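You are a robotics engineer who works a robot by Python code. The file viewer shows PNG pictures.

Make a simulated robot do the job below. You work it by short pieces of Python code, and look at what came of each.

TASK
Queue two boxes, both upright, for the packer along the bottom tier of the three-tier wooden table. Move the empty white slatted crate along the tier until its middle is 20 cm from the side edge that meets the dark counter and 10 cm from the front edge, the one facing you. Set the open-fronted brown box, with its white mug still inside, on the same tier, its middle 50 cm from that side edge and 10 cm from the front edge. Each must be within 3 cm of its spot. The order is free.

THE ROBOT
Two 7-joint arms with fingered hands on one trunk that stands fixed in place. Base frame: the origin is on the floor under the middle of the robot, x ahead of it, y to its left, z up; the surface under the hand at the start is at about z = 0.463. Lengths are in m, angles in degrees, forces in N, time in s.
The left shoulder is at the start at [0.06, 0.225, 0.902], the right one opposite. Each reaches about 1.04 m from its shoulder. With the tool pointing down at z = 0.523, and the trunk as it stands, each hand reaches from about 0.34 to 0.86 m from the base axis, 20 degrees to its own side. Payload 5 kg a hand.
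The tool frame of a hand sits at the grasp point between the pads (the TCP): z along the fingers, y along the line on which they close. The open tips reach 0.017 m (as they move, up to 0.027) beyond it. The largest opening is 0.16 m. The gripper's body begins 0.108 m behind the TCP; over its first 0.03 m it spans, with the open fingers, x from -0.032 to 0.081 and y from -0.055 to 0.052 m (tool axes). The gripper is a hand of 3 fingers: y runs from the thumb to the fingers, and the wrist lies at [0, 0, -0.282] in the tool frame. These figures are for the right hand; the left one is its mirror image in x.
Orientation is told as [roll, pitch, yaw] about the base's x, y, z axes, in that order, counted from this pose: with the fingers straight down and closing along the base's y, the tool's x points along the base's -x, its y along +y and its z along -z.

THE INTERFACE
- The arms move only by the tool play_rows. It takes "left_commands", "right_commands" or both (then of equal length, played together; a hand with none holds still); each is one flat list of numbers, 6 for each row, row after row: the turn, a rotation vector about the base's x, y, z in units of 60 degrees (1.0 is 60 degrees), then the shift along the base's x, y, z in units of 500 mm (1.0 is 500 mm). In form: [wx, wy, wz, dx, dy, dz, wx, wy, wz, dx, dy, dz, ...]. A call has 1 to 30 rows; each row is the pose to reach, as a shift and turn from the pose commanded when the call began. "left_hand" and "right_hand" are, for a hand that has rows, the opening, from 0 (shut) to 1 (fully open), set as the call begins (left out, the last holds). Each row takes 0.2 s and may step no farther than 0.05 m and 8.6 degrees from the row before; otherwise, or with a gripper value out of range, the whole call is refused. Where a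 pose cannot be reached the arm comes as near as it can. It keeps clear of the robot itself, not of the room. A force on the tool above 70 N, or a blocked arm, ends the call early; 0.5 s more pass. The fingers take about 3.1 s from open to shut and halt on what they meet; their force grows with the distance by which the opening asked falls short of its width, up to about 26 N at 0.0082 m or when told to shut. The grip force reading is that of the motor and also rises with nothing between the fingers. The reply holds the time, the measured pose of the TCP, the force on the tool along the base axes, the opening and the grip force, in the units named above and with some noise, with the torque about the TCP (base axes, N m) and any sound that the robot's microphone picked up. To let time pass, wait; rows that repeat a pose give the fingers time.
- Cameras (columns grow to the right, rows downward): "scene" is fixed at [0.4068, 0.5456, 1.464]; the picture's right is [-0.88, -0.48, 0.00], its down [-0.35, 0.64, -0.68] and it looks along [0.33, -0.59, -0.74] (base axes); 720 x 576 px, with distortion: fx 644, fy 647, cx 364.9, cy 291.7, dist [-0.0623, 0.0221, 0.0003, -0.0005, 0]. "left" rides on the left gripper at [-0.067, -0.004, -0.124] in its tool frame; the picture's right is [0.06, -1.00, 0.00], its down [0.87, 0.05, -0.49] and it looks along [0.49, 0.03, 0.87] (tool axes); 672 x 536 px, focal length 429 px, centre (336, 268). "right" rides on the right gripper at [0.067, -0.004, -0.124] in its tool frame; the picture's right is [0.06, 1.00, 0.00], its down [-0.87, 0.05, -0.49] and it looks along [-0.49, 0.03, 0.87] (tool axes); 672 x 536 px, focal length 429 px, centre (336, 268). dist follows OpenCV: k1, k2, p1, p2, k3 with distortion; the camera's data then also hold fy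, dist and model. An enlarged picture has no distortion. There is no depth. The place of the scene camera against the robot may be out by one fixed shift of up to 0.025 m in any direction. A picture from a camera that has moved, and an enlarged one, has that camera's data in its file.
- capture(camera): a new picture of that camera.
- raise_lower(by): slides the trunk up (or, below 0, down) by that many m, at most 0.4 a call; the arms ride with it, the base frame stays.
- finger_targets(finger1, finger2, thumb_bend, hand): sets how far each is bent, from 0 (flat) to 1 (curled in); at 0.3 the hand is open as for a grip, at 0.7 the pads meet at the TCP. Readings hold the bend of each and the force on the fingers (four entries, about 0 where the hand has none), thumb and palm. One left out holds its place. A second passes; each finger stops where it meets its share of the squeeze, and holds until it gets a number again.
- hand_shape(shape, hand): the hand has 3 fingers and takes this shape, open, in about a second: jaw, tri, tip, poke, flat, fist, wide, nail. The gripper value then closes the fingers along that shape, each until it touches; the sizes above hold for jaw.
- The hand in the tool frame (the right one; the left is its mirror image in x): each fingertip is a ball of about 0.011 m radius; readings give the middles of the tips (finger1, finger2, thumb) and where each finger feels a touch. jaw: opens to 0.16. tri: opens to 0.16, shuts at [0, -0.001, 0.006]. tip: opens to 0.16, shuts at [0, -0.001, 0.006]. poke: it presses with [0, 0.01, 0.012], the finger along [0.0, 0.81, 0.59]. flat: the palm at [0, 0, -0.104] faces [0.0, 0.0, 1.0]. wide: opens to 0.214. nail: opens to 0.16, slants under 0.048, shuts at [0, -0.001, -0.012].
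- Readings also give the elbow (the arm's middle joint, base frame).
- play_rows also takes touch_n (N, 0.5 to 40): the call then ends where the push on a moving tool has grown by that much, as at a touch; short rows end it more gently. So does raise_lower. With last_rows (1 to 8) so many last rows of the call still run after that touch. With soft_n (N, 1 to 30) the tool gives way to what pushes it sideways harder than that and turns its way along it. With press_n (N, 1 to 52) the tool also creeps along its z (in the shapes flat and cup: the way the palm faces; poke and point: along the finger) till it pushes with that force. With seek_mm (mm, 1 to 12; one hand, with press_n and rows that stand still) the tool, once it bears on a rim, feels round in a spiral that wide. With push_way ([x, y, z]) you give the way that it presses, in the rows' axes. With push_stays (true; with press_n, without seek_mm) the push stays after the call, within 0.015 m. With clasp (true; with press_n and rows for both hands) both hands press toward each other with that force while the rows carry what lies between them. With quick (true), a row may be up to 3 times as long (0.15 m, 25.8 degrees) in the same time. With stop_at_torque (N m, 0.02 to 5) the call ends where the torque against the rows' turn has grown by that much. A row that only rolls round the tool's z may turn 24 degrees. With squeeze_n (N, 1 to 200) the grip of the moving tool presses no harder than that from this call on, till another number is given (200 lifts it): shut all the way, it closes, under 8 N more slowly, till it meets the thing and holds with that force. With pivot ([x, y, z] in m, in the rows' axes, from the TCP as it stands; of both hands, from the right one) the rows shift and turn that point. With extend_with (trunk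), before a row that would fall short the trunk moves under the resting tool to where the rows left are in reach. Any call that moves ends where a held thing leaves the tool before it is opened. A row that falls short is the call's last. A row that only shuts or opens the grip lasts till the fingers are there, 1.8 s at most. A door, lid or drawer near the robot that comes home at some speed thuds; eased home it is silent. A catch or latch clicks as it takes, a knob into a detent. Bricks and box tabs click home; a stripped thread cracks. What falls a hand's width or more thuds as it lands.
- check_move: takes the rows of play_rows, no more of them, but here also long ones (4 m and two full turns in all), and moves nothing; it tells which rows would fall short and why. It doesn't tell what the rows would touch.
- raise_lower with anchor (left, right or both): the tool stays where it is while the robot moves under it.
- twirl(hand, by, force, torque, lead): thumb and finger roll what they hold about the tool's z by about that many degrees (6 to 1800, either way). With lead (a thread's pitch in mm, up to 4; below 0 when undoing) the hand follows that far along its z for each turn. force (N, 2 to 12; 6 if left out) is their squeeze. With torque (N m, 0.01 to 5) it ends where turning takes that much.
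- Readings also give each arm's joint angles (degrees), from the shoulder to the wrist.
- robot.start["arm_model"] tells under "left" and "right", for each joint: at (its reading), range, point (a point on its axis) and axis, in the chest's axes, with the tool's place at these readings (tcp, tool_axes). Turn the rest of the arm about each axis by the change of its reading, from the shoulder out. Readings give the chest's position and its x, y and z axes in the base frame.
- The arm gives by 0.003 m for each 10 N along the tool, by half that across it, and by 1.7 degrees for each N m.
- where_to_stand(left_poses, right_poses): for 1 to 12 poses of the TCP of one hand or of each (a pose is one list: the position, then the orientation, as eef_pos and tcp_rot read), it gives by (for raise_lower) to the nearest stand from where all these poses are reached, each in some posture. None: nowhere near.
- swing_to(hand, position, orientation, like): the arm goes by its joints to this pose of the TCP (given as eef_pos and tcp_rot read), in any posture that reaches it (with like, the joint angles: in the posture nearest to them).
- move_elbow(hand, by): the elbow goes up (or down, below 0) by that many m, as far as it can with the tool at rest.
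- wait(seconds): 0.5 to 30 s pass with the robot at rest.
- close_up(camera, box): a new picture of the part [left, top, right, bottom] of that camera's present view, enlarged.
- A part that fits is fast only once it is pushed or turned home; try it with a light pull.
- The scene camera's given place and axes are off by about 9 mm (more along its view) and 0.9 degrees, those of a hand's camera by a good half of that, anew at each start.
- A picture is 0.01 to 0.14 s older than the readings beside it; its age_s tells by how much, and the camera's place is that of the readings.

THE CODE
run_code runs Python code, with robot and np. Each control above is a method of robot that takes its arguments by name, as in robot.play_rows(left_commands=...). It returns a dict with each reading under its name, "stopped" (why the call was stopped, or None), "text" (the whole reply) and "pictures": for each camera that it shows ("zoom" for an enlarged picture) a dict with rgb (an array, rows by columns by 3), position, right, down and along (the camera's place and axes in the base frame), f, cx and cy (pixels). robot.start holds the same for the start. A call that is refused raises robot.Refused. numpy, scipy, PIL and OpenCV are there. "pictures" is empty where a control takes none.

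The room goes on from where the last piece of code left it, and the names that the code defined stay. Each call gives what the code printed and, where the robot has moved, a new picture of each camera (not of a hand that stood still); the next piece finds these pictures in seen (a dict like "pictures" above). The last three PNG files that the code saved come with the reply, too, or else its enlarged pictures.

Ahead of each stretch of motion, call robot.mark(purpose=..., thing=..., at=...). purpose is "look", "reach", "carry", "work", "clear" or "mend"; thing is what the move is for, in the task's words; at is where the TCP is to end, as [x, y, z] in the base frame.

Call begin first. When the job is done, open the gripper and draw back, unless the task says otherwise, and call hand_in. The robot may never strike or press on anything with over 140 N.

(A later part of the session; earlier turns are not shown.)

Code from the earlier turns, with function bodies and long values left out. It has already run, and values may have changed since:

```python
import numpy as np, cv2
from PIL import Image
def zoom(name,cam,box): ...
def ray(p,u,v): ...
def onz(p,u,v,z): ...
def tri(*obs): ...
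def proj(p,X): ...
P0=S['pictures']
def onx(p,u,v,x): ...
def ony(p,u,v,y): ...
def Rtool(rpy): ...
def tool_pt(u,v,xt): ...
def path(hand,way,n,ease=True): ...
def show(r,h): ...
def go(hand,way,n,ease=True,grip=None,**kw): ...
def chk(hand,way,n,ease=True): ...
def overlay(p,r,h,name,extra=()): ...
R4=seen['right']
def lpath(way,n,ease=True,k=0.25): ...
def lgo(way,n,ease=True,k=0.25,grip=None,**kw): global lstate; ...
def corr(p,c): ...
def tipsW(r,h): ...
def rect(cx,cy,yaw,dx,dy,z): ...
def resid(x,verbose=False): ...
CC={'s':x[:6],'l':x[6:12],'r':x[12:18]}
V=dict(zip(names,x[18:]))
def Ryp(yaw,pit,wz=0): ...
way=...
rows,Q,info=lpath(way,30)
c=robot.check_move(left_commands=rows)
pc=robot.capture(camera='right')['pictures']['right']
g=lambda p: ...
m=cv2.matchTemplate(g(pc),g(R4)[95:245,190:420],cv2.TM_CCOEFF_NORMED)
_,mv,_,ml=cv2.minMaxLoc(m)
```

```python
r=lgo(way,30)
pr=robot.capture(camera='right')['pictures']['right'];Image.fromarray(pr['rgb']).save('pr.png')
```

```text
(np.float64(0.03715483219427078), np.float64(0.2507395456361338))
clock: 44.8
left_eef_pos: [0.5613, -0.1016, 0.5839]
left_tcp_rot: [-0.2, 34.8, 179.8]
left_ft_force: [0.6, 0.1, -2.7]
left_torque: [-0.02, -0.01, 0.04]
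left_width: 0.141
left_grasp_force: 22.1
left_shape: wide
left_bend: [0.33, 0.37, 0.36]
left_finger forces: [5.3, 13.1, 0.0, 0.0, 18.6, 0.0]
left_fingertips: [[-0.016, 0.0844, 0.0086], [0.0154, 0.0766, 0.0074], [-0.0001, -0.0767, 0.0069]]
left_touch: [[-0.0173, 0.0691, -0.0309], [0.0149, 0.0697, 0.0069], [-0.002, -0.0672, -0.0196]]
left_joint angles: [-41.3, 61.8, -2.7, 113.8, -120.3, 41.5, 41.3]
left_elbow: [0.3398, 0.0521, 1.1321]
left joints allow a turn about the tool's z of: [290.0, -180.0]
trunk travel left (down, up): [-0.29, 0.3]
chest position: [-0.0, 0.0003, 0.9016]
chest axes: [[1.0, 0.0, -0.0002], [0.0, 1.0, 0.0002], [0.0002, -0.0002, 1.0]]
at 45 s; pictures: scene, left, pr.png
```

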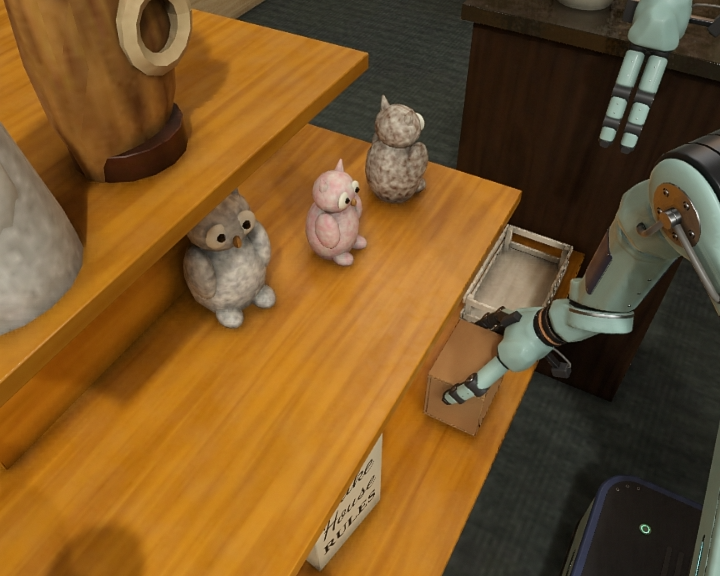

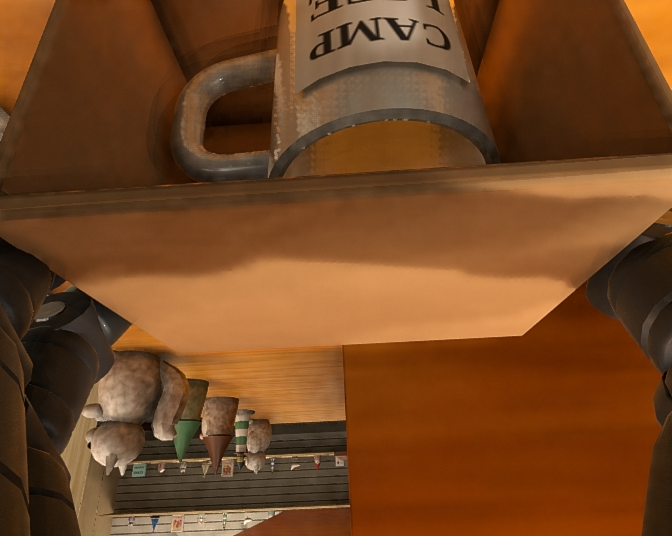

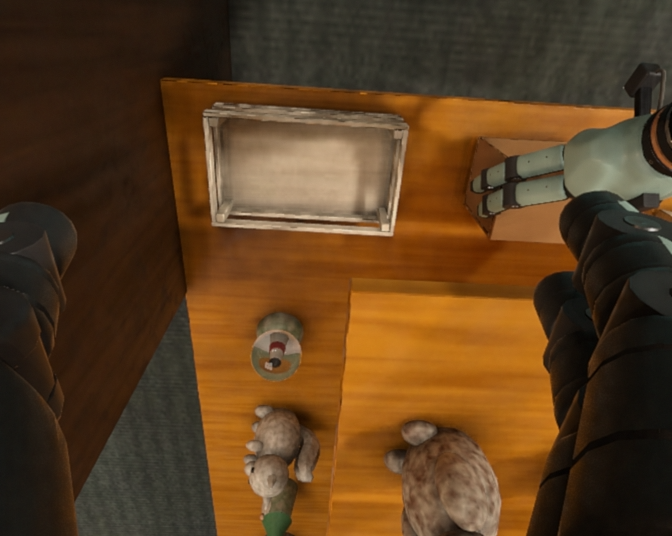

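```python
r=lgo([(0.562,-0.102,0.563,-180,35,0)],6,ease=False,touch_n=3.5)
sp=corr(zoom('s_put','scene',[400,290,560,450]),CC['s'])
```

```text
(np.float64(0.003666666666666707), np.float64(0.0))
clock: 46.7
left_eef_pos: [0.5616, -0.1025, 0.5665]
left_tcp_rot: [0.0, 34.9, 179.9]
left_ft_force: [-0.1, 0.0, -1.3]
left_torque: [-0.02, 0.02, 0.02]
left_width: 0.1415
left_grasp_force: 21.2
left_shape: wide
left_bend: [0.33, 0.37, 0.36]
left_finger forces: [5.1, 13.5, 0.1, 0.0, 18.7, 0.1]
left_fingertips: [[-0.0142, 0.0853, 0.0074], [0.0154, 0.0766, 0.0074], [-0.0001, -0.0767, 0.0069]]
left_touch: [[-0.0159, 0.0694, -0.0311], [0.015, 0.0683, 0.0067], [-0.0008, -0.067, -0.0193]]
left_joint angles: [-40.6, 63.9, -2.5, 113.1, -122.9, 42.1, 43.5]
left_elbow: [0.3472, 0.0439, 1.118]
left joints allow a turn about the tool's z of: [290.0, -180.0]
trunk travel left (down, up): [-0.29, 0.3]
chest position: [-0.0, 0.0004, 0.9015]
chest axes: [[1.0, 0.0, -0.0002], [0.0, 1.0, 0.0002], [0.0002, -0.0002, 1.0]]
stopped in row 6 (left hand): the force on the tool changed by as much as was asked; the commanded pose now lies on the row's line, as far along as the tool got
s_put {'position': array([0.4068, 0.5456, 1.464 ]), 'right': array([-0.8771, -0.4803,  0.    ]), 'down': array([-0.3531,  0.6447, -0.678 ]), 'along': array([ 0.3256, -0.5947, -0.7351]), 'f': 2317.3, 'cx': -57.6, 'cy': 6.3, 'age_s': 0.079, 'rgb': (579, 720, 3)}
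at 47 s; pictures: scene, left, s_put.png
```

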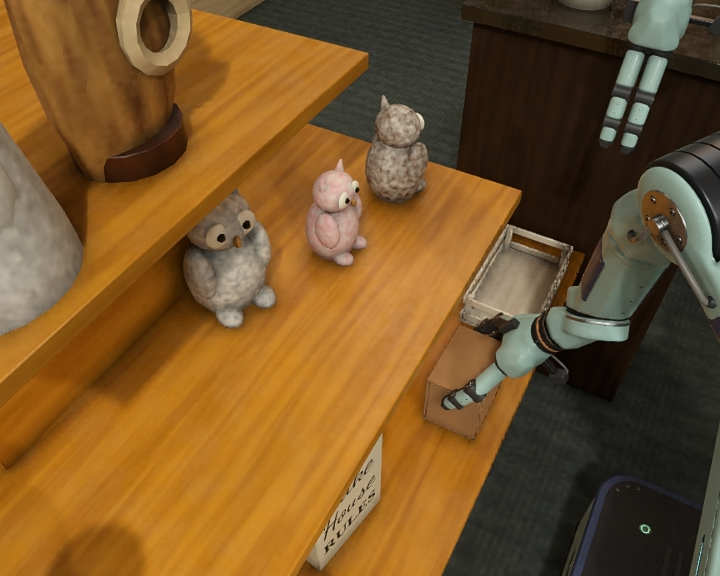

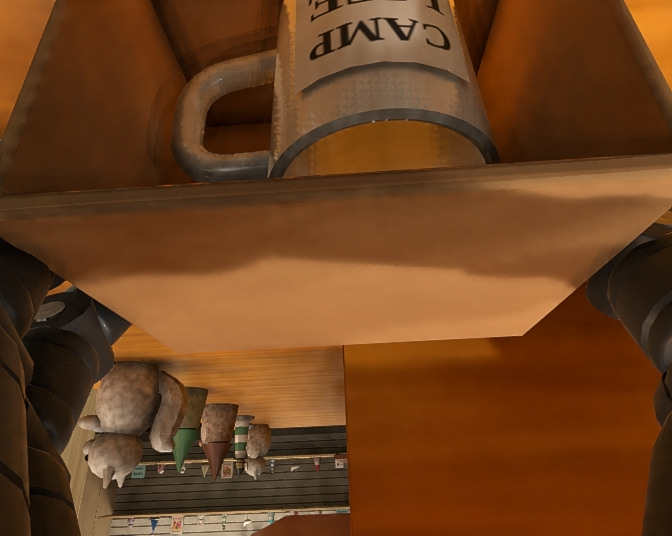

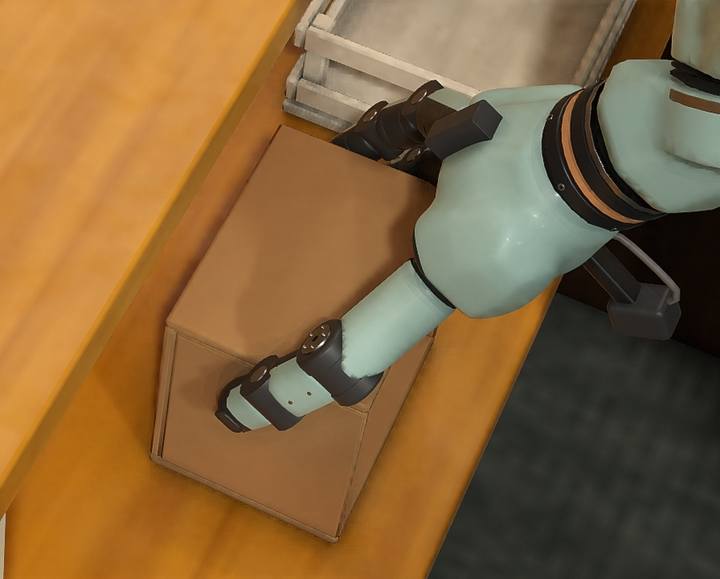

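```python
a,b_=onz(sp,334,543,.463),onz(sp,150,457,.463);c,d=onz(sp,165,323,.582),onz(sp,281,124,.582)
mid=(a+b_)/2+(d-c)/2;print(a,b_,c,d,mid)
ds,df=mid[1]-V['ty'],mid[0]-V['tx']-0.001;print('from side',ds,'from front',df)
wayb=[(0.515,-0.102,0.635,-180,35,0),(0.455,-0.06,0.76,-180,33,0),(0.45,0.05,0.88,-180,28,0)]
rows,Q,info=lpath(wayb,14);ck=robot.check_move(left_commands=rows);print(info,ck['text'])
if abs(ds-.5)<.012 and abs(df-.1)<.012 and 'every row is in reach' in ck['text']:
    robot.mark(purpose='clear',thing='open-fronted brown box',at=[0.45,0.05,0.88])
    r=robot.play_rows(left_commands=[0]*6,left_hand=0.86);show(r,'left')
    if r['left_width']>0.172 and max(r['left_finger forces'])<0.5:
        r=lgo(wayb,14)
```

```text
[ 0.5143 -0.0347  0.463 ] [ 0.614  -0.0362  0.463 ] [ 0.6134 -0.0338  0.582 ] [ 0.6129 -0.1714  0.582 ] [ 0.5639 -0.1042  0.463 ]
from side 0.49800025356855226 from front 0.09520854795292855
(np.float64(0.03767131101977528), np.float64(1.1562513582740024)) every row is in reach
left fingertips at the last pose, as now bent (base frame): [[0.441, -0.034, 0.867], [0.467, -0.025, 0.882], [0.453, 0.128, 0.876]]
left eef_pos [0.5625, -0.1015, 0.5682]
left tcp_rot [-0.1, 35.0, 179.6]
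left ft_force [-0.5, -0.2, 0.7]
left torque [-0.02, 0.0, -0.02]
left width 0.1856
left grasp_force 0.0
left bend [0.19, 0.21, 0.15]
left finger forces [0.1, 0.0, 0.0, 0.1, 0.0, 0.0]
left fingertips [[-0.0146, 0.1046, -0.0031], [0.0147, 0.1018, -0.0015], [-0.0008, -0.1043, -0.0031]]
left joint angles [-40.7, 63.9, -2.5, 113.2, -123.1, 42.3, 43.6]
left elbow [0.3478, 0.0429, 1.1173]
stopped None chest [-0.0001, 0.0004, 0.9016]
(np.float64(0.03767131101977528), np.float64(1.1562513582740024))
clock: 52.0
left_eef_pos: [0.4513, 0.0509, 0.8793]
left_tcp_rot: [-0.1, 27.9, 179.7]
left_ft_force: [-0.3, 0.0, -0.8]
left_torque: [-0.01, -0.01, -0.02]
left_width: 0.1857
left_grasp_force: 0.0
left_shape: wide
left_bend: [0.22, 0.21, 0.15]
left_finger forces: [0.0, 0.0, 0.0, 0.0, 0.0, 0.0]
left_fingertips: [[-0.0141, 0.1028, -0.0014], [0.0147, 0.1018, -0.0015], [-0.0008, -0.1043, -0.0031]]
left_joint angles: [-36.8, 7.5, 6.4, 131.1, -65.1, 52.6, -27.5]
left_elbow: [0.129, 0.3049, 1.2907]
left joints allow a turn about the tool's z of: [140.0, -200.0]
trunk travel left (down, up): [-0.29, 0.3]
chest position: [-0.0002, 0.0005, 0.9016]
chest axes: [[1.0, 0.0, 0.0], [0.0, 1.0, 0.0], [0.0, 0.0, 1.0]]
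at 52 s; pictures: scene, left
```

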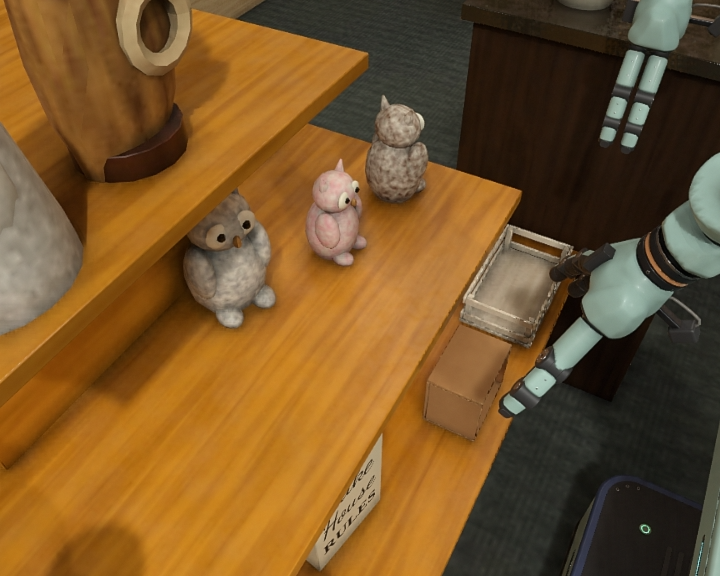

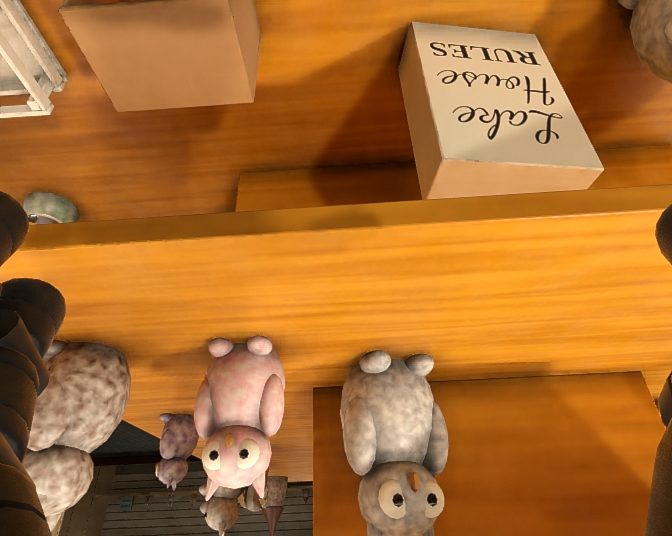

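```python
pf=robot.capture(camera='right')['pictures']['right'];Image.fromarray(pf['rgb']).save('pf.png')
rf=zoom('r_fin','right',[440,110,600,260])
sf=zoom('s_fin','scene',[400,210,600,450])
```

```text
r_fin {'position': array([ 0.3934, -0.3837,  1.0741]), 'right': array([-0.064 ,  0.9979, -0.0018]), 'down': array([0.8687, 0.0566, 0.4923]), 'along': array([ 0.4913,  0.0299, -0.8704]), 'f': 1531.6, 'cx': -321.5, 'cy': 564.6, 'age_s': 0.097, 'rgb': (536, 672, 3)}
s_fin {'position': array([0.4068, 0.5456, 1.464 ]), 'right': array([-0.8771, -0.4803,  0.    ]), 'down': array([-0.3531,  0.6447, -0.678 ]), 'along': array([ 0.3256, -0.5947, -0.7351]), 'f': 1542.8, 'cx': 32.9, 'cy': 196.7, 'age_s': 0.08, 'rgb': (579, 720, 3)}
at 52 s; pictures: pf.png, r_fin.png, s_fin.png
```

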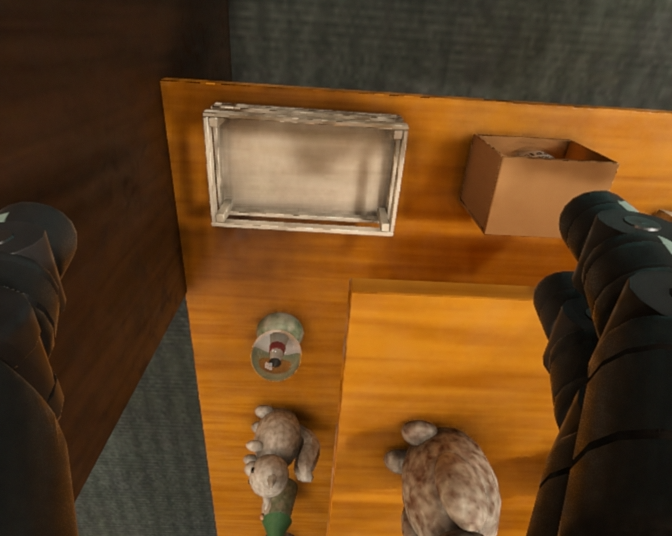

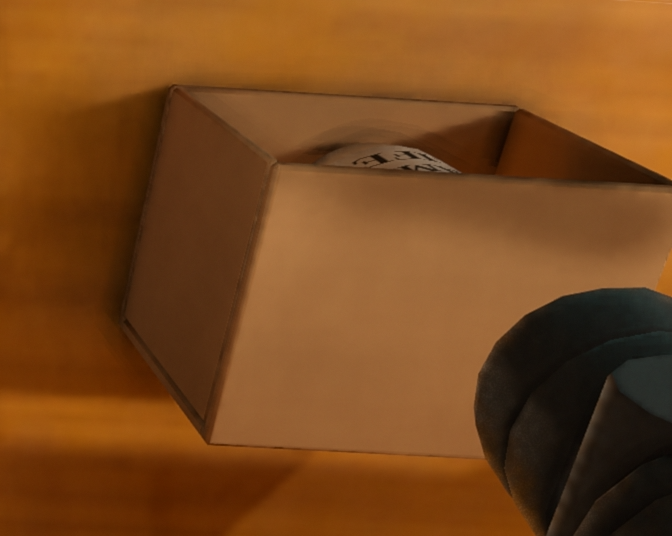

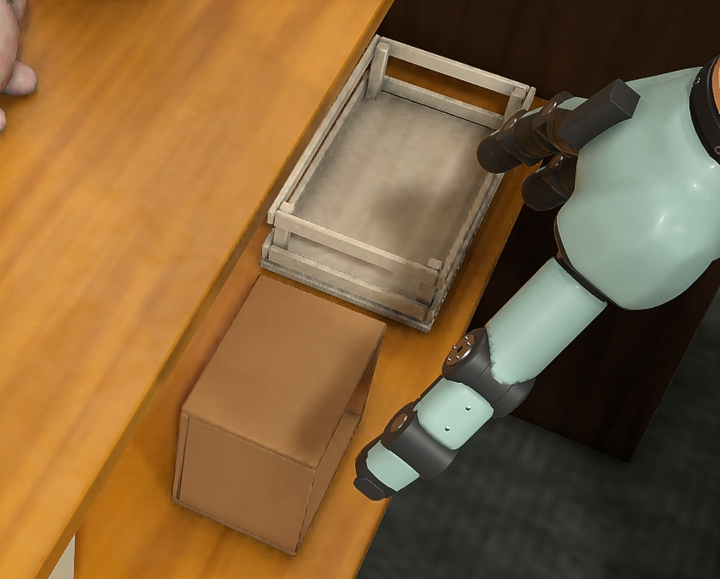

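```python
pfc=corr(pf,CC['r']);rfc=corr(rf,CC['r']);sfc=corr(sf,CC['s'])
T=onz(pfc,162,80,.463);print('corner',T)
cr=np.mean([onz(pfc,u,v,.532) for u,v in [(204,113),(408,126),(393,236),(212,227)]],0)
bx=(onz(rfc,518,106,.463)+onz(rfc,121,322,.463))/2
print('right cam crate',(cr-T)[:2],'box',(bx-T)[:2])
T=np.array([V['tx'],V['ty'],.463])
cr=np.mean([onz(sfc,u,v,.532) for u,v in [(376,36),(535,88),(440,276),(267,212)]],0)
bx=np.mean([onz(sfc,u,v,.582) for u,v in [(260,274),(386,323),(316,468),(181,409)]],0)
print('scene crate',(cr-T)[:2],'box',(bx-T)[:2])
```

```text
corner [ 0.4702 -0.5988  0.463 ]
right cam crate [0.1006 0.1927] box [0.0939 0.4916]
scene crate [0.1014 0.1969] box [0.0949 0.4995]
at 52 s; pictures: none, as the robot has not moved
```

Request:
hand_in()

```text
Handed in.
```

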